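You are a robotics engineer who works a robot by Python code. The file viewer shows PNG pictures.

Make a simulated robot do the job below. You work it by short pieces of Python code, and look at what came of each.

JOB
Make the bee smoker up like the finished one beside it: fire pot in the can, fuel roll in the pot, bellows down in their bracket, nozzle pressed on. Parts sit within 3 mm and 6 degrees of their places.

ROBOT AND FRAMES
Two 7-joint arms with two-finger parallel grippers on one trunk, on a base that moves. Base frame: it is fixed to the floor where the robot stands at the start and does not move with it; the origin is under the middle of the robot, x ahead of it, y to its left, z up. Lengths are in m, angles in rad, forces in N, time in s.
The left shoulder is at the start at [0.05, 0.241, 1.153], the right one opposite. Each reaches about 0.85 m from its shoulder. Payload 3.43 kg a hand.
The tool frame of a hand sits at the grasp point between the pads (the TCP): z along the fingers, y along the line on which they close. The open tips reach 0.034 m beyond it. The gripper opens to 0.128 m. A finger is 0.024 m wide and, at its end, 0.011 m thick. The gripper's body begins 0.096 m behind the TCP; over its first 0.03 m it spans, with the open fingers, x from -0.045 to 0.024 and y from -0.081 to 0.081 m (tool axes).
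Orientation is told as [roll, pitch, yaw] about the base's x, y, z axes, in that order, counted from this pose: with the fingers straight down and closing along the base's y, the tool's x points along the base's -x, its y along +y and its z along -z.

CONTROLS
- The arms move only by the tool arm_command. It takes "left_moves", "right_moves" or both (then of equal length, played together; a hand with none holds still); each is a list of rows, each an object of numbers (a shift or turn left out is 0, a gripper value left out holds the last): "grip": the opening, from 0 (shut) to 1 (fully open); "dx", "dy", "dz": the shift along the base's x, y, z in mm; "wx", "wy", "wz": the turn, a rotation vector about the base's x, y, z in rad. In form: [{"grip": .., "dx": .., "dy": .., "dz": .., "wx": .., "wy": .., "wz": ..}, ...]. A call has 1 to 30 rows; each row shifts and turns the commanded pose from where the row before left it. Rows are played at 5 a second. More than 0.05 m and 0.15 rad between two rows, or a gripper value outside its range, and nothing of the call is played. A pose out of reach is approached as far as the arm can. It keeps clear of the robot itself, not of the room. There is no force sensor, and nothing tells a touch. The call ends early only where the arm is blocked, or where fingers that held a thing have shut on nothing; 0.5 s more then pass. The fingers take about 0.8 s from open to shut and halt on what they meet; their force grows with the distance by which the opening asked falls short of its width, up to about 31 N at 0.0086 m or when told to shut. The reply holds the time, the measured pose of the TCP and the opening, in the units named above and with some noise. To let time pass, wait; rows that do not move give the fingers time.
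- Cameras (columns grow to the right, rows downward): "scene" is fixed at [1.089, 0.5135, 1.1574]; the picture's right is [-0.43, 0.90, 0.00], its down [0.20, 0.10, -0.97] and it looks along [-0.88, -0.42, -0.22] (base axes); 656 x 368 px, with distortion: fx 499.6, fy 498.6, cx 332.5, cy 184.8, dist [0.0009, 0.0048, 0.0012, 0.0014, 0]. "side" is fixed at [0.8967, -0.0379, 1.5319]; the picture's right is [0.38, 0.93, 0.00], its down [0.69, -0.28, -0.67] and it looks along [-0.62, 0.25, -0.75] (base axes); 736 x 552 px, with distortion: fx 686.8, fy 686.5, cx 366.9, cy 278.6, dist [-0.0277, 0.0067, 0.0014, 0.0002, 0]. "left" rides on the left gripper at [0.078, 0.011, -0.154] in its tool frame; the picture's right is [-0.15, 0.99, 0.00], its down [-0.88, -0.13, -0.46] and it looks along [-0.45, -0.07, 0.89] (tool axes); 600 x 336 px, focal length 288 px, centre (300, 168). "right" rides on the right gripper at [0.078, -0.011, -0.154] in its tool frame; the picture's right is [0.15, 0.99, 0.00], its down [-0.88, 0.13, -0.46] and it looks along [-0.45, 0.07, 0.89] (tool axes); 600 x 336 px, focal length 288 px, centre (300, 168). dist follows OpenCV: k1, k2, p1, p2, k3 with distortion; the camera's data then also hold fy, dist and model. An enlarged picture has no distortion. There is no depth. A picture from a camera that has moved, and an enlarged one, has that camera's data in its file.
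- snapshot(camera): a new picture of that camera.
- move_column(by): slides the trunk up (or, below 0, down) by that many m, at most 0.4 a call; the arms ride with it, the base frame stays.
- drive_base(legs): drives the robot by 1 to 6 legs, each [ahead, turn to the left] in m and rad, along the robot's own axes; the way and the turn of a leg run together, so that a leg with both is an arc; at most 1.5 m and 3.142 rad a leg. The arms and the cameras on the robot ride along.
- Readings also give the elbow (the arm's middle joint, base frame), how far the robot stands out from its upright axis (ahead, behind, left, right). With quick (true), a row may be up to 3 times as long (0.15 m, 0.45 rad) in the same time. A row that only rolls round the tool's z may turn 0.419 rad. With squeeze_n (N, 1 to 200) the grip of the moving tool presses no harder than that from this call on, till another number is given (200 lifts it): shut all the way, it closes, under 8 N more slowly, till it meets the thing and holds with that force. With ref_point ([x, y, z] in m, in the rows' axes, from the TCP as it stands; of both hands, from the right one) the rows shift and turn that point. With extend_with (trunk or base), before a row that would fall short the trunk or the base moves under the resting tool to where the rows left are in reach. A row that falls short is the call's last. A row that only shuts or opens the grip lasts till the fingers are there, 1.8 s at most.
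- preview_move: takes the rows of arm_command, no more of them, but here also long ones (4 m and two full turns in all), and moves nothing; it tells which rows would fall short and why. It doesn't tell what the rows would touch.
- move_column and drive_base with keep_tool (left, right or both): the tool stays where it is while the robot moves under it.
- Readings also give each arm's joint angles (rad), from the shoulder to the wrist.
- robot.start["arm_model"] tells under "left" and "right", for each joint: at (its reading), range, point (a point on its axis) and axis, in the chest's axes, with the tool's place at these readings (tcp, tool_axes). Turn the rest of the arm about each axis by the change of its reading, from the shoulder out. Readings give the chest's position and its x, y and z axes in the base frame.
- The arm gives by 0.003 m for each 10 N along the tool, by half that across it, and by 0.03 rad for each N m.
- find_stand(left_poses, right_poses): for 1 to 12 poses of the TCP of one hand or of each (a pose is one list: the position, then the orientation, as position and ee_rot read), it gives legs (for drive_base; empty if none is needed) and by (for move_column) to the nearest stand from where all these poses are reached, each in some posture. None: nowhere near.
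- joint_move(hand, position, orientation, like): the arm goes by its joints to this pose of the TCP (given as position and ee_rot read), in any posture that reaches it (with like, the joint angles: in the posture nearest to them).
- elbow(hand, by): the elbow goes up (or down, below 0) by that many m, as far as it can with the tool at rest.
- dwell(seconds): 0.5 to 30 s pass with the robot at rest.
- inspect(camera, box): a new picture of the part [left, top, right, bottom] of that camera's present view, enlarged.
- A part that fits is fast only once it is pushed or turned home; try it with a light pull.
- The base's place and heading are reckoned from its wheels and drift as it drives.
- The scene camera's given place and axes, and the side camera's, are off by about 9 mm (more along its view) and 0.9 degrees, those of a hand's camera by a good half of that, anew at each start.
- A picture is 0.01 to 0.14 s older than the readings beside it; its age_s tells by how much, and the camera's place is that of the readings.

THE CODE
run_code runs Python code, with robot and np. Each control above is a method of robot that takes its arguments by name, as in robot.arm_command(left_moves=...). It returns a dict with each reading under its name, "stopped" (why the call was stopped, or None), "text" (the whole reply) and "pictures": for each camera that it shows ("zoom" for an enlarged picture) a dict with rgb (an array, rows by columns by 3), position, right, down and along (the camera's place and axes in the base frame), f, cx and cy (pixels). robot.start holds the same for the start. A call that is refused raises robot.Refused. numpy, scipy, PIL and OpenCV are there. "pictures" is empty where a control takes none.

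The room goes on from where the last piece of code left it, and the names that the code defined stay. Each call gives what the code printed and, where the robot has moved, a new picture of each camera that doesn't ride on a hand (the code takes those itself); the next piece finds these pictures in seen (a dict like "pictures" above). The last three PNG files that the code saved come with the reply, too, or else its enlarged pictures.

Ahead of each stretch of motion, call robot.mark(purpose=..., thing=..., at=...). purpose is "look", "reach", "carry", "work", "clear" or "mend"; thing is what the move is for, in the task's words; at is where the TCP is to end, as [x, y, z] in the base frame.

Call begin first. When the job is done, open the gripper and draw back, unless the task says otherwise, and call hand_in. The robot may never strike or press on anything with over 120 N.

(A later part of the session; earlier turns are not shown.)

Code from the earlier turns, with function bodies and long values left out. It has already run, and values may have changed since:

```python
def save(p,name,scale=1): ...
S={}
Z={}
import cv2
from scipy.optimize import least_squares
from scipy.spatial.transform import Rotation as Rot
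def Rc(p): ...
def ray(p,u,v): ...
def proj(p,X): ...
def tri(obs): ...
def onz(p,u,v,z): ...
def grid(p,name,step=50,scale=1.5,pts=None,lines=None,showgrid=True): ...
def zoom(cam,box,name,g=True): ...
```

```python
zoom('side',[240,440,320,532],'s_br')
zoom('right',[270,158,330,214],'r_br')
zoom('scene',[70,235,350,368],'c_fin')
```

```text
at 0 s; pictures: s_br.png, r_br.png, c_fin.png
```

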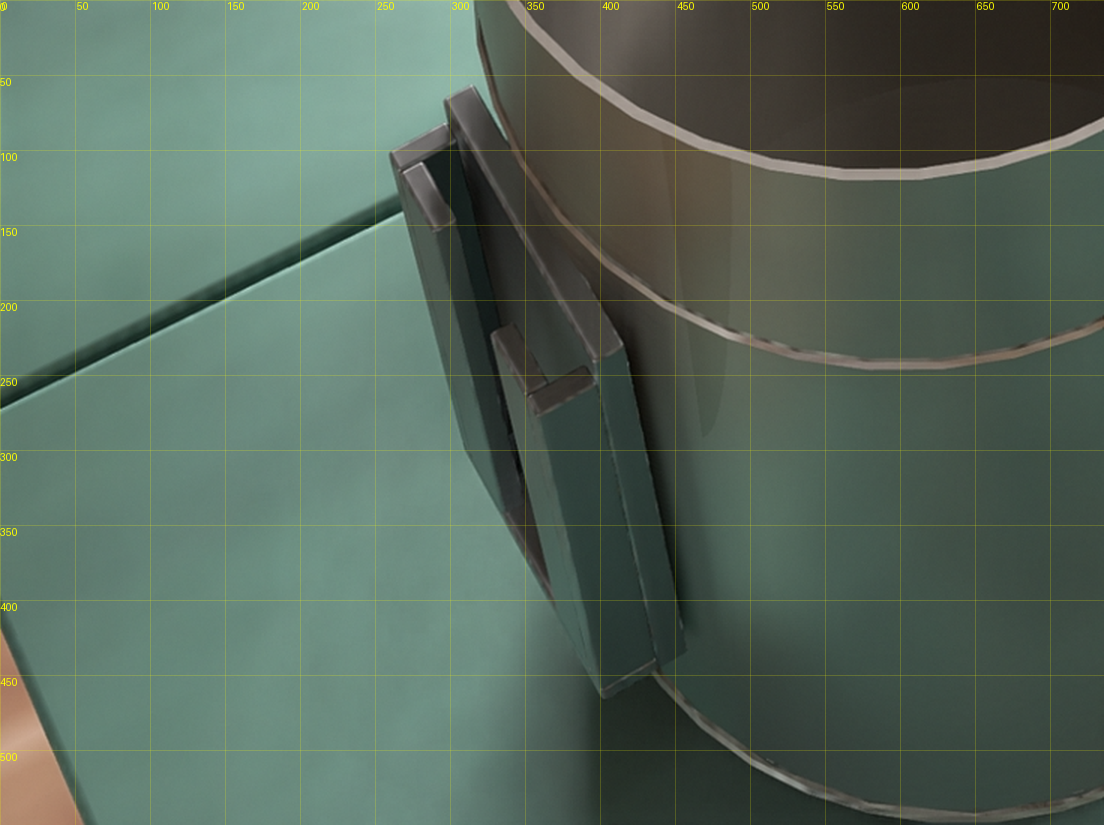

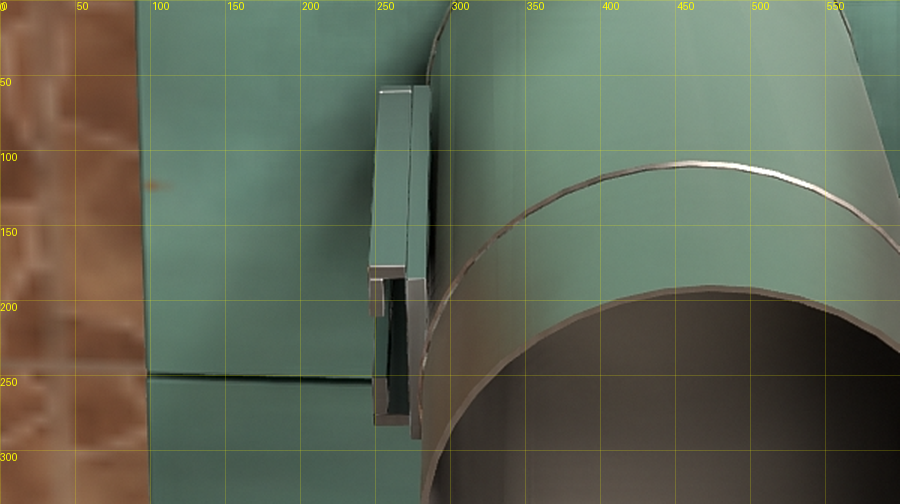

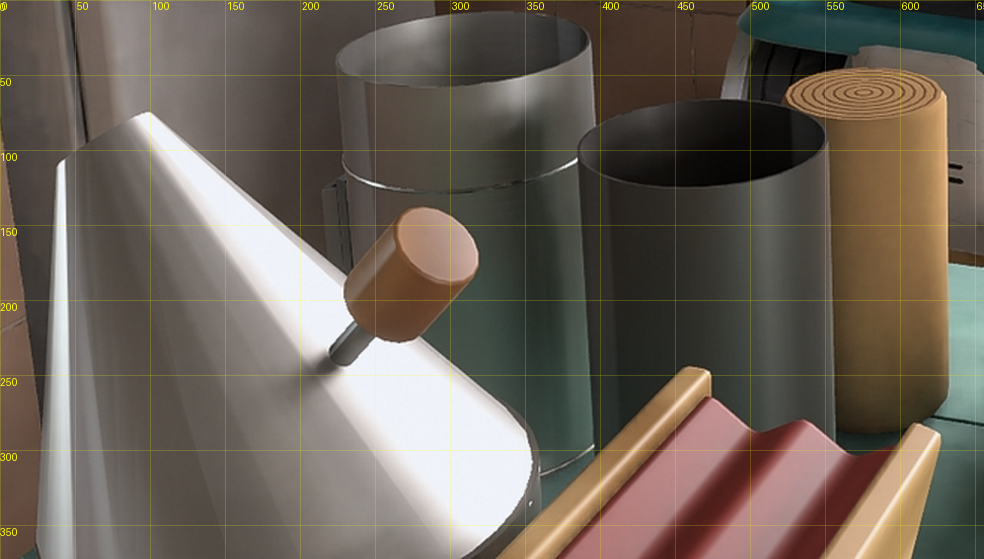

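```python
R0=np.diag([-1.,1,-1])
def toolR(rot): return Rot.from_euler('xyz',rot).as_matrix()@R0
def rotOf(Rm): return Rot.from_matrix(Rm@R0.T).as_euler('xyz')
for n,c in [('s_can','side'),('r_can','right'),('r_bel','right'),('l_bel','left'),('l_fin','left'),('s_fin','side')]: Z[n]['cam']=c
for c in S: S[c]['cam']=c; Z['S0'+c]=S[c]
r=robot.snapshot(camera='left'); print(r['text'])
# average noise in camera poses
for c in ['left','right']:
    P=[robot.snapshot(camera=c)['pictures'][c] for i in range(4)]
    print([p['position'] for p in P],[p['along'] for p in P])
zoom('side',[150,370,230,500],'s_tc')
zoom('left',[0,35,100,150],'l_tc')
zoom('right',[230,45,330,145],'r_tc')
```

```text
taken
[array([0.3833, 0.4012, 1.2987]), array([0.3833, 0.4012, 1.2987]), array([0.3833, 0.4012, 1.2987]), array([0.3833, 0.4012, 1.2987])] [array([ 0.4511, -0.0663, -0.89  ]), array([ 0.4511, -0.0663, -0.89  ]), array([ 0.4511, -0.0663, -0.89  ]), array([ 0.4511, -0.0663, -0.89  ])]
[array([ 0.2941, -0.0333,  1.3193]), array([ 0.2941, -0.0333,  1.3193]), array([ 0.2941, -0.0333,  1.3193]), array([ 0.2941, -0.0333,  1.3193])] [array([ 0.451 ,  0.0687, -0.8899]), array([ 0.451 ,  0.0687, -0.8899]), array([ 0.451 ,  0.0687, -0.8899]), array([ 0.451 ,  0.0687, -0.8899])]
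at 0 s; pictures: s_tc.png, l_tc.png, r_tc.png
```

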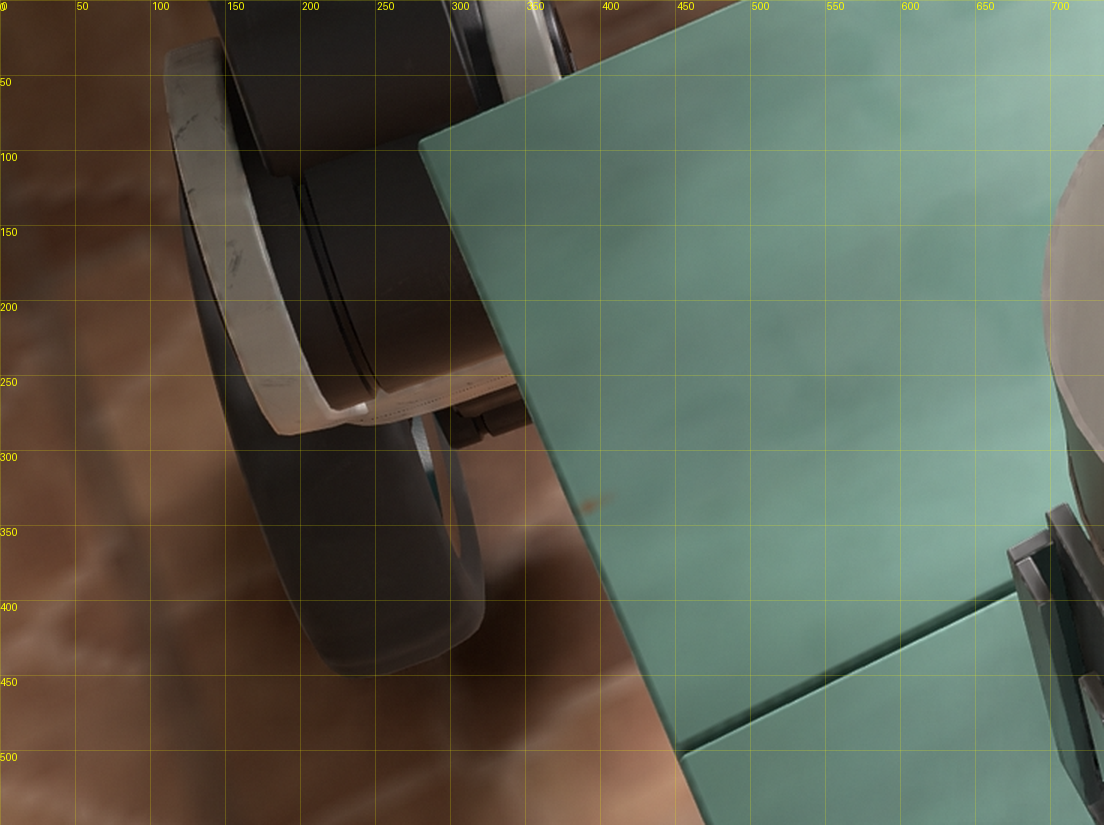

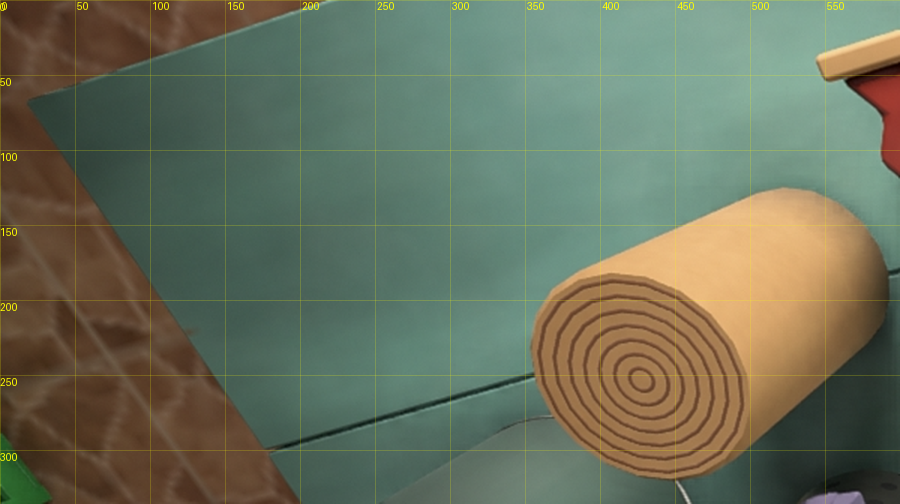

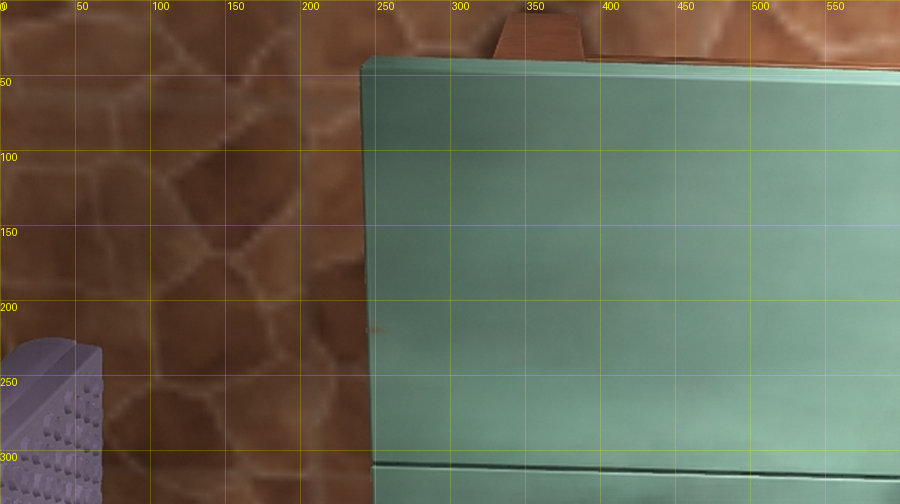

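```python
class BA:
    def __init__(s): s.v={};s.pr={};s.res={}
    def add(s,n,val,sig=None):
        s.v[n]=np.atleast_1d(np.array(val,float))
        if sig is not None: s.pr[n]=(s.v[n].copy(),np.ones_like(s.v[n])*np.array(sig))
        elif n in s.pr: del s.pr[n]
    def solve(s,free=None,use=None):
        ks=list(free or s.v); sz=[len(s.v[k]) for k in ks]; off=np.r_[0,np.cumsum(sz)]
        rs=[s.res[k] for k in (use or s.res)]
        def f(x):
            V=dict(s.v)
            for k,a,b in zip(ks,off[:-1],off[1:]): V[k]=x[a:b]
            V['_c']={}
            return np.concatenate([np.ravel(g(V)) for g in rs]+[(V[k]-m)/sg for k,(m,sg) in s.pr.items() if k in ks])
        r=least_squares(f,np.concatenate([s.v[k] for k in ks]),loss='soft_l1',f_scale=2.,x_scale=0.001,max_nfev=40)
        C=np.linalg.pinv(r.jac.T@r.jac); sd=np.sqrt(np.diag(C)); s.sd=getattr(s,'sd',{})
        for k,a,b in zip(ks,off[:-1],off[1:]): s.v[k]=r.x[a:b]; s.sd[k]=sd[a:b]
        return r.cost
    def report(s,keys=None,thr=1.5):
        for k in keys or s.v: print(k,(s.v[k]*1000).round(1),'+-',(s.sd.get(k,0*s.v[k])*1000).round(1))
        V=dict(s.v);V['_c']={}
        for k,g in s.res.items():
            e=np.ravel(g(V))
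            if np.sqrt(np.mean(e**2))>thr: print('  res',k,e.round(1) if len(e)<5 else np.sqrt(np.mean(e**2)).round(1))
np.set_printoptions(suppress=True,linewidth=150)
B=BA()
for c in ['side','scene']: B.add(c,np.zeros(6),[.005,.005,.009,.01,.01,.01])
for c in ['left','right']: B.add(c,np.zeros(6),[.003,.003,.005,.006,.006,.006])
def cam(n,V=None):
    if V is None: V=dict(B.v);V['_c']={}
    if n in V['_c']: return V['_c'][n]
    p=Z[n]
    if 'R' not in p: p['R']=Rc(p)
    e=V[p['cam']]; Rm=p['R']@cv2.Rodrigues(e[3:].copy())[0]; o=p['position']+p['R']@e[:3]
    if 'pose' in p and p['pose'] in V:
        d=V[p['pose']]; dR=cv2.Rodrigues(d[3:].copy())[0]; t=POSE[p['pose']][0]
        Rm=dR@Rm; o=t+dR@(o-t)+d[:3]
    V['_c'][n]=(o,Rm,p['f'],p['cx'],p['cy']); return V['_c'][n]
def pj(n,X,V=None):   # continuous pixel coords (edge convention)
    o,Rm,f,cx,cy=cam(n,V); q=(np.atleast_2d(X)-o)@Rm
    return np.c_[cx+f*q[:,0]/q[:,2],cy+f*q[:,1]/q[:,2]]
def rays(n,uv,V=None):
    o,Rm,f,cx,cy=cam(n,V); uv=np.atleast_2d(np.array(uv,float))
    d=np.c_[(uv[:,0]-cx)/f,(uv[:,1]-cy)/f,np.ones(len(uv))]@Rm.T
    return o,d/np.linalg.norm(d,axis=1)[:,None]
def bz(n,uv,z,sc=1.5,V=None):
    o,d=rays(n,(np.array(uv,float)+.5)/sc,V); return o+d*((z-o[2])/d[:,2])[:,None]
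def tri2(obs):
    A=np.zeros((3,3));b=np.zeros(3);rs=[]
    for n,uv,sc in obs:
        o,d=rays(n,(np.array(uv,float)+.5)/sc);d=d[0];M=np.eye(3)-np.outer(d,d);A+=M;b+=M@o;rs.append((o,M))
    X=np.linalg.solve(A,b); return X.round(4),[round(1000*float(np.linalg.norm(M@(X-o))),1) for o,M in rs]
def obs(tag,n,uv,fn,sc=1.5,sig=1.0):
    t=(np.array(uv,float)+.5)/sc
    B.res[tag+'@'+n]=lambda V:(pj(n,fn(V),V)[0]-t)/sig
def pt(tag,lst,sig=1.0):
    X,_=tri2(lst); B.add(tag,X)
    for n,uv,sc in lst: obs(tag,n,uv,lambda V:V[tag],sc,sig)
POSE={}
st=robot.start
for h in ['left','right']:
    POSE[h+'0']=(np.array(st[h+'_position']),toolR(st[h+'_ee_rot'])); B.add(h+'0',np.zeros(6),[.0004]*3+[.001]*3)
for n,p in Z.items():
    if p['cam'] in('left','right'): p['pose']=p['cam']+'0'
B.add('fing',[.011,.064,.034],[.002,.0007,.0007])
def tp(pose,x,V):
    t,Rm=POSE[pose]; d=V[pose]; return t+d[:3]+cv2.Rodrigues(d[3:].copy())[0]@Rm@np.array(x)
def fo(pose,n,sy,front,uv,dy=0):
    obs(f'f{pose}{sy}{front}',n,uv,lambda V:tp(pose,[-front*V['fing'][0],sy*(V['fing'][1]+dy),V['fing'][2]],V),1.5,1.2)
for a in [('left0','s_lf',-1,1,(215,632)),('left0','s_lf',1,-1,(792,370)),('left0','s_lf',1,1,(880,444)),
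 ('right0','s_rf',-1,1,(218,622)),('right0','s_rf',1,1,(932,443)),
 ('left0','c_lf',-1,1,(129,389)),('left0','c_lf',-1,-1,(161,382)),('left0','c_lf',1,1,(794,408)),
 ('right0','c_rf',-1,1,(187,460)),('right0','c_rf',-1,-1,(260,456)),('right0','c_rf',1,1,(714,465)),
 ('left0','l_f',-1,-1,(94,242)),('left0','l_f',-1,1,(129,348)),('left0','l_f',1,-1,(771,148)),('left0','l_f',1,1,(774,262)),
 ('right0','r_f',-1,-1,(116,138)),('right0','r_f',-1,1,(116,255)),('right0','r_f',1,-1,(805,236)),('right0','r_f',1,1,(769,342))]: fo(*a)
pt('B1',[('s_bel',(198,319),1.5),('c_bel',(180,43),1.5),('r_bel',(344,273),2),('l_bel',(143,305),2)],1.5)
pt('B2',[('s_bel',(829,49),1.5),('c_bel',(831,110),1.5),('r_bel',(1162,295),2),('l_bel',(1020,35),2)],1.5)
pt('B3',[('s_bel',(381,492),1.5),('c_bel',(143,117),1.5),('r_bel',(276,543),2),('l_bel',(294,614),2)],1.5)
pt('B4',[('s_bel',(898,111),1.5),('c_bel',(833,140),1.5),('r_bel',(1114,402),2),('l_bel',(1054,179),2)],1.5)
B.add('zt',[.785])
for k,n,uv,sc in [('B3','s_bel',(331,805),1.5),('B4','s_bel',(809,427),1.5),('B3','c_bel',(141,505),1.5),('B1','r_bel',(108,141),2),('B3','r_bel',(64,362),2)]:
    obs(k+'b',n,uv,(lambda k:lambda V:np.r_[V[k][:2],V['zt']])(k),sc,1.5)
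B.res['Bflat']=lambda V:np.array([V['B1'][2]-V[k][2] for k in('B2','B3','B4')])/.0002
pt('rolltop',[('s_bel',(55,607),1.5),('s_pot',(419,114),1.5),('l_tc',(643,380),1.5),('c_can',(813,165),1.5)],.7)
pt('tip',[('s_noz',(625,92),1.5),('l_f',(602,107),1.5),('r_noz',(689,271),1.5)],.8)
pt('brA',[('s_br',(390,153),1.5),('r_br',(369,265),1.5)])
pt('brB',[('s_br',(538,417),1.5),('r_br',(374,426),1.5)])
pt('brC',[('s_br',(473,86),1.5),('r_br',(424,279),1.5)])
pt('brD',[('s_br',(597,361),1.5),('r_br',(412,439),1.5)])
pt('brE',[('s_br',(444,99),1.5),('r_br',(408,279),1.5)])
pt('tc',[('s_tc',(418,141),1.5),('l_tc',(26,101),1.5),('r_tc',(360,68),1.5)],1.5)
pt('ts',[('s_tc',(678,751),1.5),('l_tc',(267,451),1.5),('r_tc',(371,464),1.5)],1.5)
B.res['tflat']=lambda V:np.array([V['zt'][0]-.0007-V[k][2] for k in('tc','ts')])/.0007
print(B.solve()); B.report()
```

```text
21.330231898743982
side [ 2.1  4.1  3.1 -2.5 -1.   5.3] +- [1.5 1.7 1.2 2.5 1.9 1.2]
scene [-3.8 -4.8 -4.8  5.  -1.8  9.1] +- [1.9 2.2 1.5 2.8 2.5 1.7]
left [ 6.1 -2.1  3.   5.8 -3.6  0.6] +- [0.5 0.8 0.9 3.3 1.8 1.7]
right [-1.7  2.4 -2.3  2.7 -2.9  0.3] +- [0.4 0.7 0.8 2.6 1.5 1.5]
left0 [-0.1 -0.   0.1  0.   0.1 -0.3] +- [0.4 0.4 0.4 0.9 1.  1. ]
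right0 [ 0.1  0.  -0.1  0.1  0.1  0.2] +- [0.4 0.4 0.4 0.9 1.  0.9]
fing [11.6 64.8 34. ] +- [0.1 0.1 0.7]
B1 [390.8 256.6 894.8] +- [0.8 0.5 1. ]
B2 [369.6 436.7 894.7] +- [0.8 0.7 1. ]
B3 [454.1 269.2 895. ] +- [0.8 0.5 1. ]
B4 [394.5 440.5 894.9] +- [0.8 0.7 1. ]
zt [779.4] +- [1.2]
rolltop [471.3 183.  918.7] +- [0.6 0.4 0.9]
tip [506.3 443.9 874.5] +- [0.8 0.7 1.1]
brA [554.4 -12.8 888.2] +- [0.7 0.5 1.1]
brB [591.3  -6.8 888.6] +- [0.8 0.5 1.1]
brC [552.9  -2.  893.4] +- [0.7 0.5 1.1]
brD [589.9   0.9 893.5] +- [0.8 0.5 1.1]
brE [553.2  -5.4 893.5] +- [0.7 0.5 1.1]
tc [363.4 -92.9 778.8] +- [1.  0.8 1.3]
ts [510.8 -75.5 778.8] +- [1.  0.7 1.3]
  res B3@s_bel [-1.   2.7]
at 0 s; pictures: none, as the robot has not moved
```

```python
from scipy.ndimage import map_coordinates, gaussian_filter1d
def circ(c,r,z,n=90):
    a=np.linspace(0,2*np.pi,n); return np.c_[c[0]+r*np.cos(a),c[1]+r*np.sin(a),np.full(n,z)]
def cobs(tag,n,uv,fn,sc=1.5,sig=1.):
    t=(np.array(uv,float)+.5)/sc
    def g(V):
        cx,cy,z,r=fn(V); o,d=rays(n,t,V); X=o+d*((z-o[2])/d[:,2])[:,None]
        a=np.arctan2(X[:,1]-cy,X[:,0]-cx)
        P=np.c_[cx+r*np.cos(a),cy+r*np.sin(a),np.full(len(a),z)]; T=np.c_[-np.sin(a),np.cos(a),0*a]*1e-4
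        u=pj(n,P,V); w=pj(n,P+T,V)-u; w/=np.linalg.norm(w,axis=1)[:,None]
        e=t-u; return (e[:,0]*w[:,1]-e[:,1]*w[:,0])/sig
    B.res[tag+'@'+n]=g
B.add('can',[.562,.05,.945,.049]); B.add('pot',[.592,.188,.93,.044]); B.add('noz',[.53,.42,.80,.05])
B.add('ring',[.905,.0505]); B.add('rollr',[.034]); B.add('potb',[.044]); B.add('nozb',[.05]); B.add('canb',[.781,.0505])
fc=lambda V:V['can']; fp=lambda V:V['pot']; fn_=lambda V:V['noz']
cobs('can','s_can',[(370,54),(227,185),(506,175),(362,299)],fc,1)
cobs('can','l_can',[(105,358),(180,302),(321,415),(248,472)],fc)
cobs('can','c_can',[(55,120),(417,87),(200,156),(290,50)],fc)
cobs('can','r_can',[(216,245),(310,168),(403,243),(312,320)],fc,1)
cobs('pot','s_pot',[(455,395),(610,266),(787,415),(635,551)],fp)
cobs('pot','c_can',[(402,250),(758,228),(560,301),(610,175)],fp)
cobs('pot','r_can',[(456,322),(547,255),(490,273)],fp,1)
cobs('pot','l_can',[(598,420),(530,472),(580,457)],fp)
cobs('noz','s_noz',[(275,460),(300,376),(350,620),(600,720),(750,680),(806,545)],fn_)
cobs('noz','l_f',[(437,145),(648,140),(555,36),(570,240)],fn_)
cobs('noz','r_noz',[(166,280),(230,138),(410,73),(290,380)],fn_)
fr=lambda V:np.r_[V['can'][:2],V['ring']]
cobs('ring','s_br',[(620,273),(900,364),(1080,330),(500,110)],fr)
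cobs('ring','r_br',[(700,163),(500,232),(880,232)],fr)
cobs('ring','c_can',[(190,307),(390,267),(80,284)],fr)
fb=lambda V:np.r_[V['can'][:2],V['canb']]
cobs('canb','s_br',[(700,722),(975,817),(810,790)],fb)
cobs('canb','r_f',[(535,257),(460,295),(600,287)],fb)
cobs('rollr','s_pot',[(303,350),(395,450),(330,422)],lambda V:np.r_[V['rolltop'][:2],V['zt']+.004,V['rollr']])
cobs('potb','s_pot',[(590,794),(660,777),(500,769)],lambda V:np.r_[V['pot'][:2],V['zt'],V['potb']])
cobs('nozb','s_noz',[(570,775),(442,747),(700,743),(376,708)],lambda V:np.r_[V['noz'][:2],V['zt'],V['nozb']])
cobs('nozb','r_noz',[(370,42),(137,203),(220,87)],lambda V:np.r_[V['noz'][:2],V['zt'],V['nozb']])
print(B.solve()); B.report(['zt','can','pot','noz','ring','canb','rollr','potb','nozb','rolltop','tip'])
def over(n,curves,name=None,scale=1.5,pts=None):
    return grid(Z[n],name or n+'_o',scale=scale,lines=[pj(n,c)-.5 for c in curves],pts=None if pts is None else pj(n,pts)-.5,showgrid=False)
v=B.v; zt=v['zt'][0]
cur=[circ(v['can'],v['can'][3],v['can'][2]),circ(v['pot'],v['pot'][3],v['pot'][2]),circ(v['pot'],v['pot'][3],zt),circ(v['noz'],v['noz'][3],v['noz'][2]),circ(v['noz'],v['noz'][3],zt),circ(v['rolltop'],v['rollr'][0],v['rolltop'][2]-.004),circ(v['rolltop'],v['rollr'][0],zt)]
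over('s_pot',cur);over('s_noz',cur);over('c_can',cur)
```

```text
58.51067836136735
zt [779.6] +- [1.1]
can [562.8  49.5 948.4  49. ] +- [0.5 0.5 0.9 0.2]
pot [596.  184.1 941.   43.5] +- [0.6 0.5 0.9 0.2]
noz [543.2 419.7 798.5  52.5] +- [0.7 0.7 1.1 0.2]
ring [906.8  50.3] +- [0.9 0.2]
canb [782.3  50.4] +- [2.1 0.6]
rollr [35.1] +- [0.4]
potb [37.7] +- [0.5]
nozb [52.5] +- [0.4]
rolltop [471.2 182.9 918.8] +- [0.5 0.4 0.9]
tip [505.9 443.9 874.3] +- [0.6 0.6 1. ]
  res B3@s_bel [-1.1  2.5]
  res noz@s_noz 1.6
  res potb@s_pot [ 2.4 -3.7  0.3]
at 0 s; pictures: s_pot_o.png, s_noz_o.png, c_can_o.png
```

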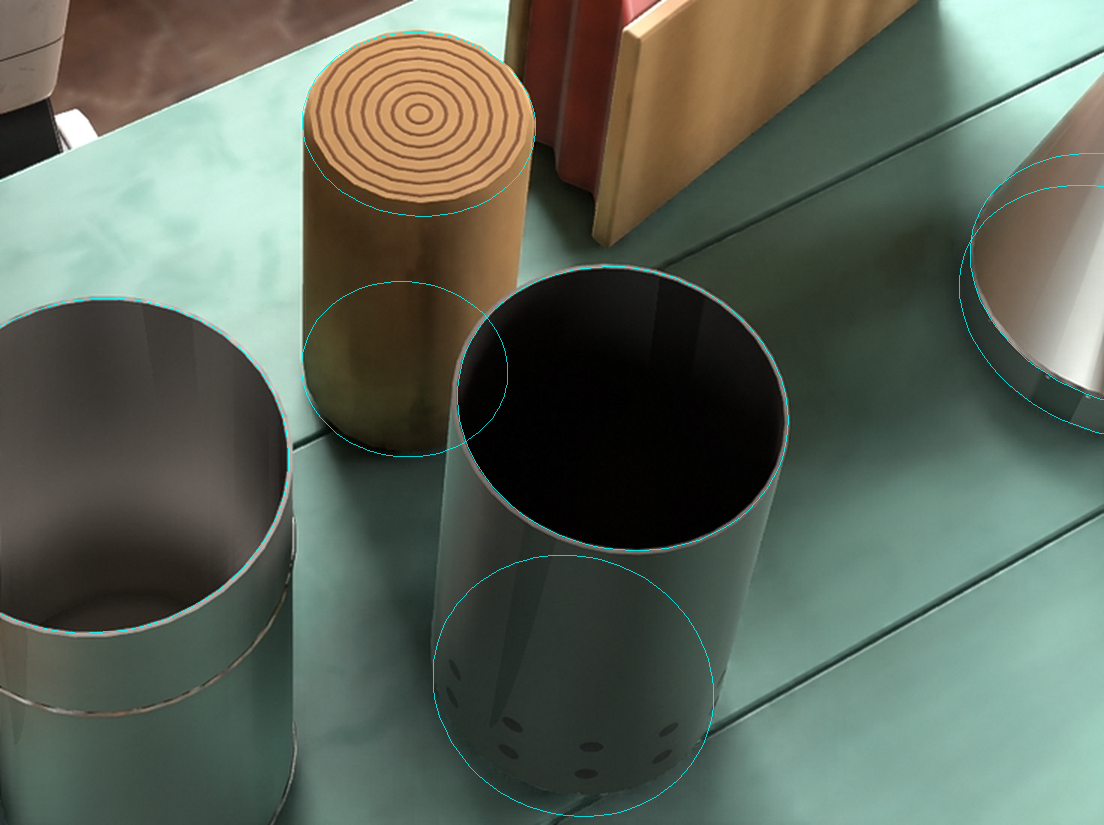

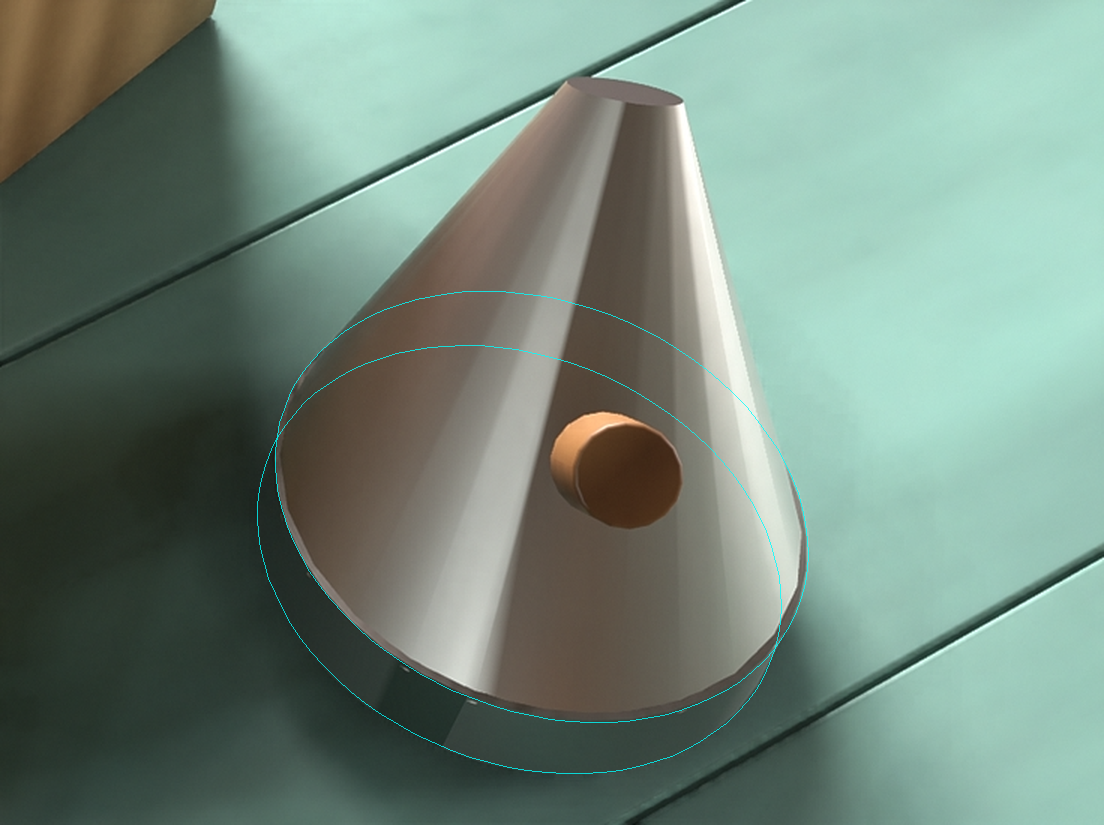

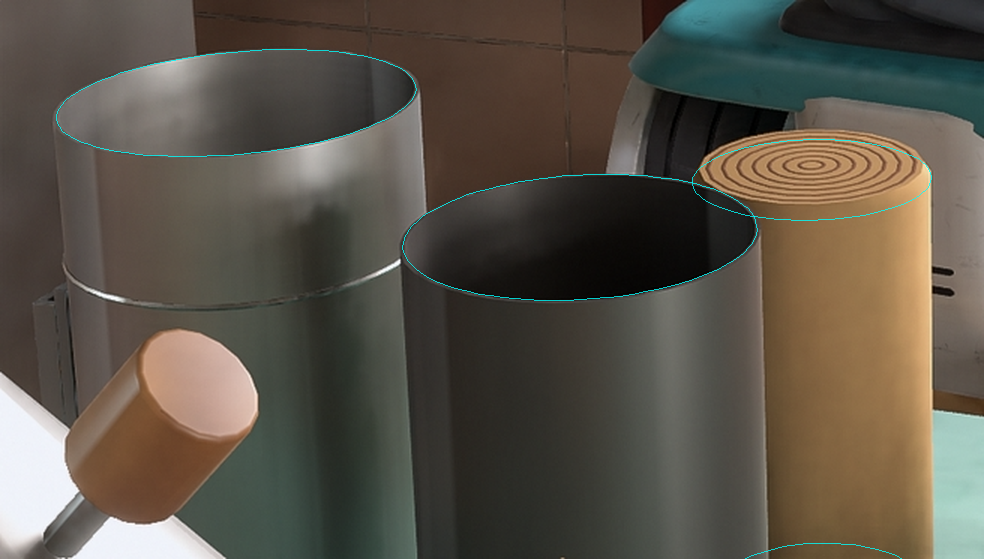

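```python
B.add('potb',[.79])
cobs('potb','s_pot',[(590,794),(660,777),(500,769)],lambda V:np.r_[V['pot'][:2],V['potb'],V['pot'][3]+.0007])
zoom('left',[222,0,312,50],'l_tg'); grid(Z['l_tg'],'l_tg',scale=2,showgrid=False)
zoom('right',[480,85,570,135],'r_tg'); grid(Z['r_tg'],'r_tg',scale=2,showgrid=False)
zoom('left',[260,85,385,160],'l_noz'); grid(Z['l_noz'],'l_noz',scale=2,showgrid=False)
Z['l_tg']['pose']='left0';Z['r_tg']['pose']='right0';Z['l_noz']['pose']='left0'
```

```text
at 0 s; pictures: l_tg.png, r_tg.png, l_noz.png
```

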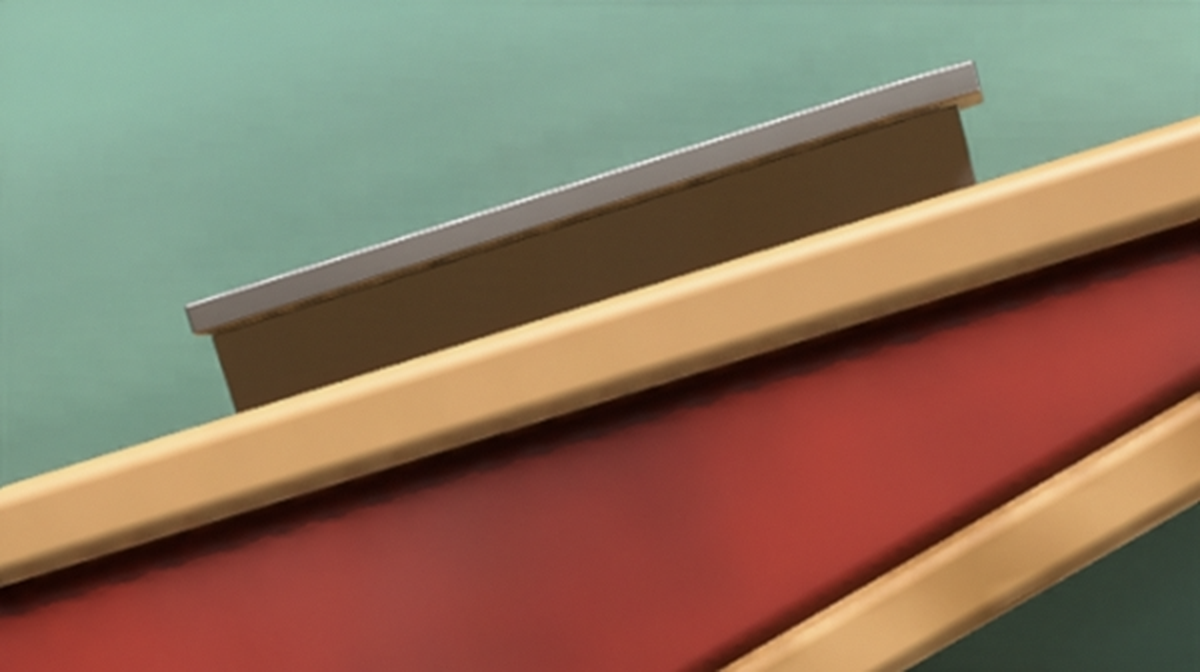

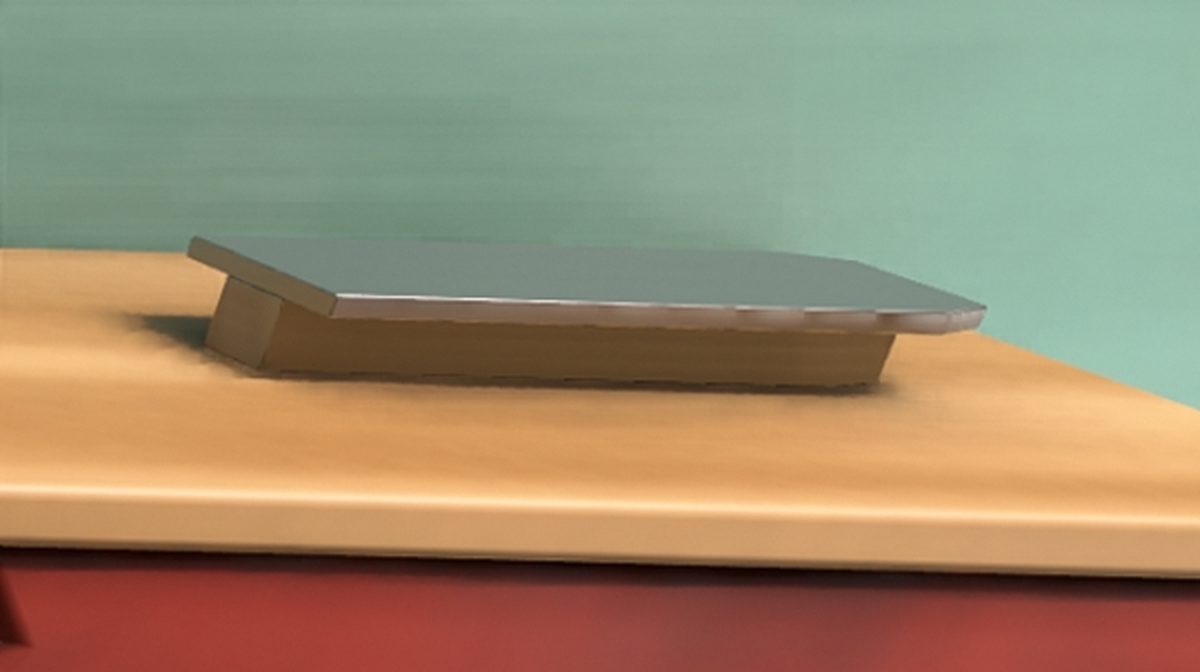

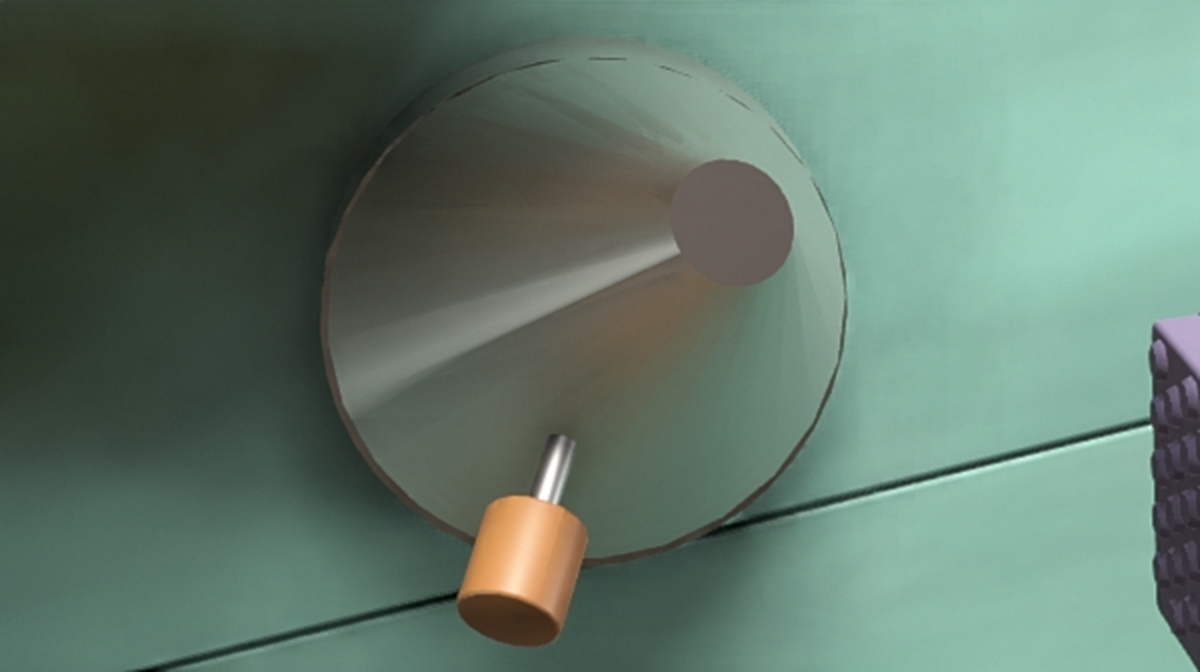

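```python
pt('T1',[('l_tg',(185,304),2),('r_tg',(337,294),2)])
pt('T2',[('l_tg',(191,329),2),('r_tg',(329,317),2)])
pt('T3',[('l_tg',(974,60),2),('r_tg',(988,306),2)])
pt('N1',[('l_tg',(212,333),2),('r_tg',(282,298),2)],2)
pt('knob',[('l_noz',(509,618),2),('s_noz',(628,475),1.5),('r_noz',(363,446),1.5)],1.5)
obs('tip','l_noz',(732,222),lambda V:V['tip'],2,.8)
cobs('noz','l_noz',[(321,320),(847,285),(607,58),(640,561),(400,489),(790,462),(470,86)],fn_,2)
# bracket model: angle, r_in(back plate can side), r_bp (slot side), r_lip inner, r_out, half width outer, half width inner, half gap, z top backplate, z top walls, z bottom
B.add('brpsi',[-np.pi/2+.165]); B.add('br',[.049,.0525,.0575,.060,.0188,.016,.008,.8935,.8885,.81])
def brp(V,r,s,z,key='can',ak='brpsi'):
    a=V[ak][0]; e=np.array([np.cos(a),np.sin(a)]); t=np.array([-np.sin(a),np.cos(a)])
    return np.r_[V[key][:2]+r*e+s*t,z]
def bo(n,uv,ri,si,sg,zi,sig=1.):
    obs(f'br{ri}{si}{sg}{zi}',n,uv,lambda V:brp(V,V['br'][ri],sg*V['br'][si],V['br'][zi]),1.5,sig)
for k in 'ABCDE':
    del B.v['br'+k]; del B.res[f'br{k}@s_br']; del B.res[f'br{k}@r_br']
for a in [('s_br',(390,153),3,4,-1,8),('r_br',(369,265),3,4,-1,8),('s_br',(538,417),3,4,1,8),('r_br',(374,426),3,4,1,8),
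 ('s_br',(473,86),0,4,-1,7),('r_br',(424,279),0,4,-1,7),('s_br',(597,361),1,4,1,7),('r_br',(412,439),1,4,1,7),('s_br',(444,99),1,4,-1,7),('r_br',(408,279),1,4,-1,7),
 ('s_br',(625,346),0,4,1,7),('s_br',(598,381),1,4,1,8),('s_br',(588,365),1,5,1,8),('s_br',(528,398),3,5,1,8),('s_br',(549,385),2,5,1,8),
 ('s_br',(512,323),2,6,1,8),('s_br',(491,334),3,6,1,8),('s_br',(456,221),2,6,-1,8),('s_br',(436,232),3,6,-1,8),('s_br',(422,160),2,5,-1,8),('s_br',(456,141),1,5,-1,8),
 ('s_br',(604,700),3,4,1,9),('r_br',(381,88),3,4,-1,9),('r_br',(384,317),2,6,-1,8),('r_br',(371,317),3,6,-1,8),('r_br',(405,278),1,5,-1,8),('r_br',(409,414),1,5,1,8)]: bo(*a)
print(B.solve()); B.report(['zt','can','pot','potb','noz','rolltop','tip','knob','brpsi','br','B1','B2','B3','B4'])
v=B.v; zt=v['zt'][0]
a0=v['B2']-v['B1'];a0[2]=0;Lb=np.linalg.norm(a0);a0/=Lb; t0=np.array([0,0,1.]); n0=np.cross(t0,a0)
O0=v['B1'].copy();O0[2]=(v['B1'][2]+zt)/2; Rb0=np.c_[a0,n0,t0]
print(a0,n0,O0)
for k in ['B1','B2','B3','B4','T1','T2','T3','N1']: print(k,((v[k]-O0)@Rb0*1000).round(1))
def onplane(n,uv,P,N,sc=1.5):
    o,d=rays(n,(np.array(uv,float)+.5)/sc); return o+d*(((P-o)@N)/(d@N))[:,None]
print(((onplane('r_tg',[(194,236),(337,294),(988,306),(860,262),(945,312),(780,251)],v['T1'],n0,2)-O0)@Rb0*1000).round(1))
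for k in ['tip','knob']:
    d=v[k][:2]-v['noz'][:2]; print(k,np.degrees(np.arctan2(d[1],d[0])),np.linalg.norm(d))
d=v['knob']-v['tip'];print(np.degrees(np.arctan2(d[1],d[0])), np.degrees(v['brpsi']))
```

```text
71.63071727621525
zt [779.4] +- [1.]
can [562.8  49.5 948.3  49. ] +- [0.5 0.5 0.9 0.2]
pot [596.  184.  940.9  43.5] +- [0.6 0.5 0.9 0.2]
potb [796.5] +- [1.4]
noz [543.3 419.7 798.5  52.3] +- [0.6 0.6 1.1 0.1]
rolltop [471.2 182.9 918.7] +- [0.5 0.4 0.9]
tip [505.8 444.  874.1] +- [0.6 0.6 1. ]
knob [576.4 397.9 862.7] +- [0.7 0.7 1.1]
brpsi [-1404.8] +- [2.2]
br [ 49.1  52.7  57.5  60.1  18.6  16.    7.1 893.2 888.1 811.1] +- [0.2 0.2 0.2 0.2 0.1 0.1 0.1 0.9 0.9 1.1]
B1 [390.4 256.5 894.8] +- [0.6 0.5 0.9]
B2 [369.1 436.6 894.8] +- [0.7 0.6 0.9]
B3 [453.7 269.1 895. ] +- [0.6 0.5 0.9]
B4 [394.  440.4 894.9] +- [0.7 0.6 0.9]
  res B3@s_bel [-1.2  2.4]
  res noz@s_noz 1.6
  res br15-18@s_br [ 1.9 -1. ]
[-0.11748377  0.9930748   0.        ] [-0.9930748  -0.11748377  0.        ] [0.39042396 0.25646876 0.83711868]
B1 [ 0.   0.  57.7]
B2 [181.4  -0.   57.6]
B3 [  5.1 -64.4  57.9]
B4 [182.2 -25.2  57.8]
T1 [64.2 12.6 14.9]
T2 [64.  10.1 15.3]
T3 [148.7  12.6  11.4]
N1 [64.2  9.8  5.7]
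[[ 63.9  12.6 -14. ]
 [ 64.4  12.6  14.7]
 [148.8  12.6  11.2]
 [149.   12.6 -10.3]
 [140.5  12.6  14.9]
 [142.1  12.6 -15.1]]
tip 147.06671514184873 0.0446696589676033
knob -33.29151024474121 0.03967939694810717
-33.101800845148766 [-80.48901538]
at 0 s; pictures: none, as the robot has not moved
```

```python
from scipy.spatial.transform import Slerp
CMD={h:[np.array(st[h+'_position'],float),R0.copy(),1.0] for h in('left','right')}
CMD['left'][0]=np.array([.4612,.3888,1.1443]); CMD['right'][0]=np.array([.3721,-.0222,1.1648])
LAST={'r':st}
def yawR(a): return Rot.from_euler('z',a).as_matrix()@R0
def plan(h,wps,vmax=.04,acc=.014,vend=.004,blend=.04,start=None,wmax=.13):
    """wps: list of (pos,R or None,grip or None[,blend]) -> list of poses"""
    p,Rm,g=start or CMD[h]; P=[np.array(p)];Q=[Rm];G=[g];Bl=[0]
    for w in wps:
        P.append(np.array(w[0],float));Q.append(Q[-1] if w[1] is None else w[1]);G.append(G[-1] if w[2] is None else w[2]);Bl.append(w[3] if len(w)>3 else blend)
    n=len(P); k=vmax/wmax
    sl=Slerp(np.arange(n),Rot.from_matrix(np.array(Q))); P=np.array(P)
    Ls=[max(np.linalg.norm(P[i+1]-P[i]),k*Rot.from_matrix(Q[i+1]@Q[i].T).magnitude(),1e-6) for i in range(n-1)]
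    at=lambda u:(np.array([np.interp(u,np.arange(n),P[:,j]) for j in range(3)]),sl(u),np.interp(u,np.arange(n),G))
    mix=lambda A,Bb,t:(A[0]*(1-t)+Bb[0]*t,Rot.from_rotvec((Bb[1]*A[1].inv()).as_rotvec()*t)*A[1],A[2]*(1-t)+Bb[2]*t)
    D=[];u0=0
    for i in range(1,n):
        if i<n-1:
            ua=i-min(Bl[i]/Ls[i-1],.5);ub=i+min(Bl[i]/Ls[i],.5)
            D+=[at(u) for u in np.linspace(u0,ua,20)]
            A,M,C=at(ua),at(i),at(ub); D+=[mix(mix(A,M,t),mix(M,C,t),t) for t in np.linspace(0,1,20)];u0=ub
        else: D+=[at(u) for u in np.linspace(u0,i,20)]
    s=np.r_[0,np.cumsum([max(np.linalg.norm(b[0]-a[0]),k*(b[1]*a[1].inv()).magnitude())+1e-9 for a,b in zip(D[:-1],D[1:])])]
    N=1
    while True:
        stp=np.array([min(vmax,acc*(i+.7),vend+acc*(N-1-i)) for i in range(N)])
        if stp.sum()>=s[-1]: break
        N+=1
    out=[]
    for x in np.cumsum(stp)*s[-1]/stp.sum():
        j=min(np.searchsorted(s,x),len(s)-1); m=mix(D[j-1],D[j],min(1,(x-s[j-1])/(s[j]-s[j-1]))); out.append([m[0],m[1].as_matrix(),float(m[2])])
    return out
def rows(h,poses,start=None):
    p,Rm,g=start or CMD[h];out=[]
    for q,Q,gg in poses:
        d=(q-p)*1000;w=Rot.from_matrix(Q@Rm.T).as_rotvec()
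        out.append(dict(dx=float(d[0]),dy=float(d[1]),dz=float(d[2]),wx=float(w[0]),wy=float(w[1]),wz=float(w[2]),grip=float(np.clip(gg,0,1))));p,Rm=q,Q
    return out
def show(r,hs):
    for h in hs:
        e=(np.array(r[h+'_position'])-CMD[h][0])*1000; w=Rot.from_matrix(toolR(r[h+'_ee_rot'])@CMD[h][1].T).as_rotvec()
        print(h,r[h+'_position'],r[h+'_ee_rot'],'open',r[h+'_opening'],'err',e.round(1),w.round(4),'q',r[h+'_joint angles'],'elbow',r[h+'_elbow'])
    print('t',r['clock'],'stopped',r['stopped'],'chest',r['chest position'],r['robot x, y, heading'])
def go(left=None,right=None,**kw):
    a={};d={h:list(p) for h,p in(('left',left),('right',right)) if p}
    N=max(len(p) for p in d.values())
    for h,p in d.items():
        p+= [p[-1]]*(N-len(p)); a[h+'_moves']=rows(h,p)
    r=robot.arm_command(**a,**kw); LAST['r']=r
    for h,p in d.items(): CMD[h]=[p[-1][0].copy(),p[-1][1].copy(),p[-1][2]]
    show(r,d)
    if r['stopped'] or 'short' in r['text']: print(r['text'])
    return r
def grip(h,g,**kw): return go(**{h:[[CMD[h][0],CMD[h][1],g]]},**kw)
def prev(h,poses): print(robot.preview_move(**{h+'_moves':rows(h,poses)})['text'])
can=v['can'].copy();pot=v['pot'].copy();rt=v['rolltop'].copy();noz=v['noz'].copy()
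P3=lambda c,z:np.array([c[0],c[1],z])
prev('left',[[P3(pot,1.03),R0,.86],[P3(pot,.964),R0,.86],[P3(pot,1.155),R0,.86],[P3(can,1.155),R0,.86],[P3(can,.984),R0,.86],[P3(can,1.03),R0,.86],[P3(rt,1.02),R0,.86],[P3(rt,.943),R0,.86],[P3(rt,1.13),R0,.86],[P3(can,1.13),R0,.86]])
```

```text
left hand would fall short: row 1, 2, 3, 4, 5, 6, 7, 10 (row 1: joint 1, 2 at its end (1 is at the shoulder); short by 0.076 m and 0.0 rad; another posture of the arm reaches the last pose; with extend_with the robot looks for a place from which the rows are in reach)
at 0 s; pictures: scene, side
```

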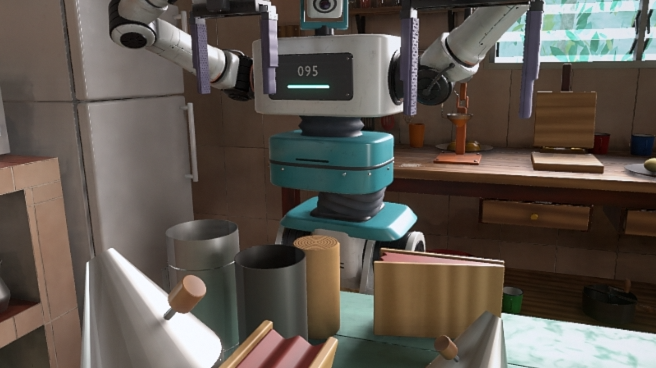

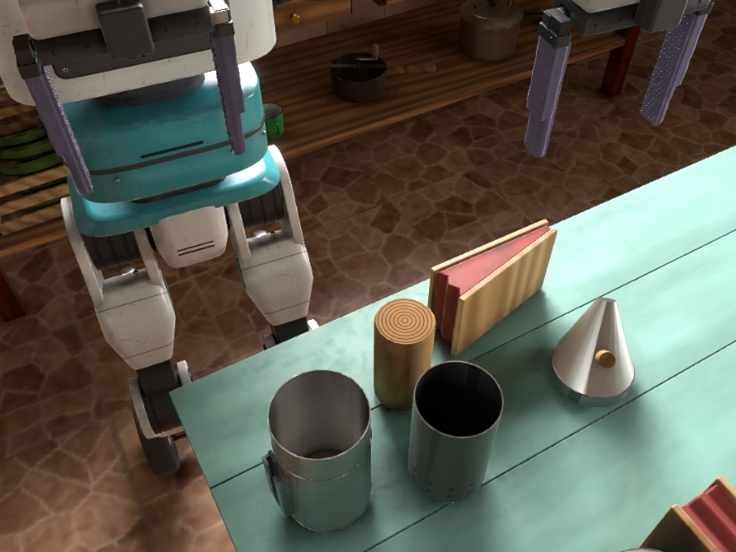

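```python
AM=st['arm_model']; CH=np.array([0.0003,-0.0001,1.153])
def fk(h,q,ch=None):
    m=AM[h];Rm=np.eye(3);t=(CH if ch is None else np.array(ch)).copy();pts=[];axs=[]
    for i in range(7):
        p=np.array(m['point'][i]);a=np.array(m['axis'][i]);a/=np.linalg.norm(a)
        pts.append(Rm@p+t);axs.append(Rm@a)
        Ri=cv2.Rodrigues(a*(q[i]-m['at'][i]))[0]; t=t+Rm@(p-Ri@p);Rm=Rm@Ri
    return Rm@np.array(m['tcp'])+t,Rm@np.array(m['tool_axes']).T,np.array(pts),np.array(axs)
def ik(h,p,Rm,q0,ch=None,w=.003):
    rg=np.array(AM[h]['range']);q0=np.clip(q0,rg[:,0]+1e-3,rg[:,1]-1e-3)
    def f(q):
        P,Q,_,_=fk(h,q,ch); return np.r_[P-p,.3*cv2.Rodrigues(Q@Rm.T)[0].ravel(),w*(q-q0)]
    def J(q):
        P,Q,pts,ax=fk(h,q,ch); return np.r_[np.cross(ax,P-pts).T,.3*ax.T,w*np.eye(7)]
    r=least_squares(f,q0,jac=J,bounds=(rg[:,0],rg[:,1]),max_nfev=60); return r.x,np.linalg.norm(r.fun[:6])
def marg(h,q): rg=np.array(AM[h]['range']); return np.minimum(q-rg[:,0],rg[:,1]-q)
def sols(h,p,Rm,n=60,ch=None):
    rg=np.array(AM[h]['range']);out=[];rs=np.random.RandomState(0)
    for i in range(n):
        q,e=ik(h,p,Rm,rs.uniform(rg[:,0],rg[:,1]),ch,w=.0005)
        if e<5e-4 and all(np.abs(q-o).max()>.25 for o in out): out.append(q)
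    return sorted(out,key=lambda q:(round(np.sign(q[5])),q[0]))
for nm,p in [('pot hover',P3(pot,1.03)),('can high',P3(can,1.155))]:
    print(nm)
    for q in sols('left',p,R0,120): print(q.round(2),'elbow',fk('left',q)[2][3].round(2),'m',marg('left',q).min().round(2))
print(robot.find_stand(left_poses=[list(P3(pot,.964))+[0,0,0],list(P3(pot,1.155))+[0,0,0],list(P3(can,1.155))+[0,0,0],list(P3(can,.984))+[0,0,0]])['text'])
```

```text
pot hover
[ 1.51  0.29 -0.96  0.95  1.15 -2.01  0.55] elbow [0.35 0.31 1.15] m 0.0
[ 1.63  0.35 -1.26  0.95  1.42 -1.88  0.6 ] elbow [0.35 0.33 1.18] m 0.13
[ 1.81  0.37 -1.66  0.95  1.76 -1.7   0.59] elbow [0.34 0.33 1.22] m 0.3
[ 2.02  0.3  -2.13  0.95  2.15 -1.51  0.51] elbow [0.33 0.32 1.27] m 0.44
[ 2.15 -0.4   2.51  0.95 -2.4  -1.41 -0.22] elbow [0.3  0.13 1.3 ] m 0.0
[ 2.17  0.16 -2.57  0.95  2.57 -1.36  0.36] elbow [0.31 0.28 1.31] m 0.0
[ 1.51  0.29 -0.96  0.96 -1.99  2.01 -2.59] elbow [0.35 0.31 1.15] m 0.0
[ 1.71  0.36 -1.43  0.96 -1.58  1.8  -2.54] elbow [0.34 0.33 1.2 ] m 0.2
[ 1.86  0.36 -1.75  0.95 -1.31  1.66 -2.56] elbow [0.34 0.33 1.23] m 0.34
[ 1.97  0.33 -2.01  0.95 -1.09  1.56 -2.6 ] elbow [0.33 0.32 1.26] m 0.4
[ 2.09  0.25 -2.33  0.95 -0.8   1.44 -2.69] elbow [0.32 0.3  1.29] m 0.24
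[ 2.17 -0.38  2.57  0.96  0.69  1.4   2.94] elbow [0.3  0.14 1.3 ] m 0.0
can high
[ 1.92 -0.06 -1.28  0.57  1.55 -2.01  0.67] elbow [0.34 0.2  1.26] m 0.0
[ 2.01 -0.05 -1.6   0.57  1.87 -1.91  0.66] elbow [0.33 0.21 1.29] m 0.1
[ 2.11 -0.07 -1.92  0.57  2.18 -1.83  0.62] elbow [0.32 0.2  1.3 ] m 0.18
[ 2.22 -0.15 -2.41  0.57  2.65 -1.73  0.5 ] elbow [0.3  0.18 1.33] m 0.15
[ 1.92 -0.06 -1.28  0.57 -1.59  2.01 -2.47] elbow [0.34 0.2  1.26] m 0.0
[ 2.   -0.05 -1.56  0.57 -1.32  1.93 -2.48] elbow [0.33 0.21 1.28] m 0.08
[ 2.11 -0.07 -1.94  0.57 -0.95  1.82 -2.53] elbow [0.32 0.2  1.31] m 0.18
legs: [[0.075, 0.0], [0.0, -0.262]]
by: 0.0
at 0 s; pictures: scene, side
```

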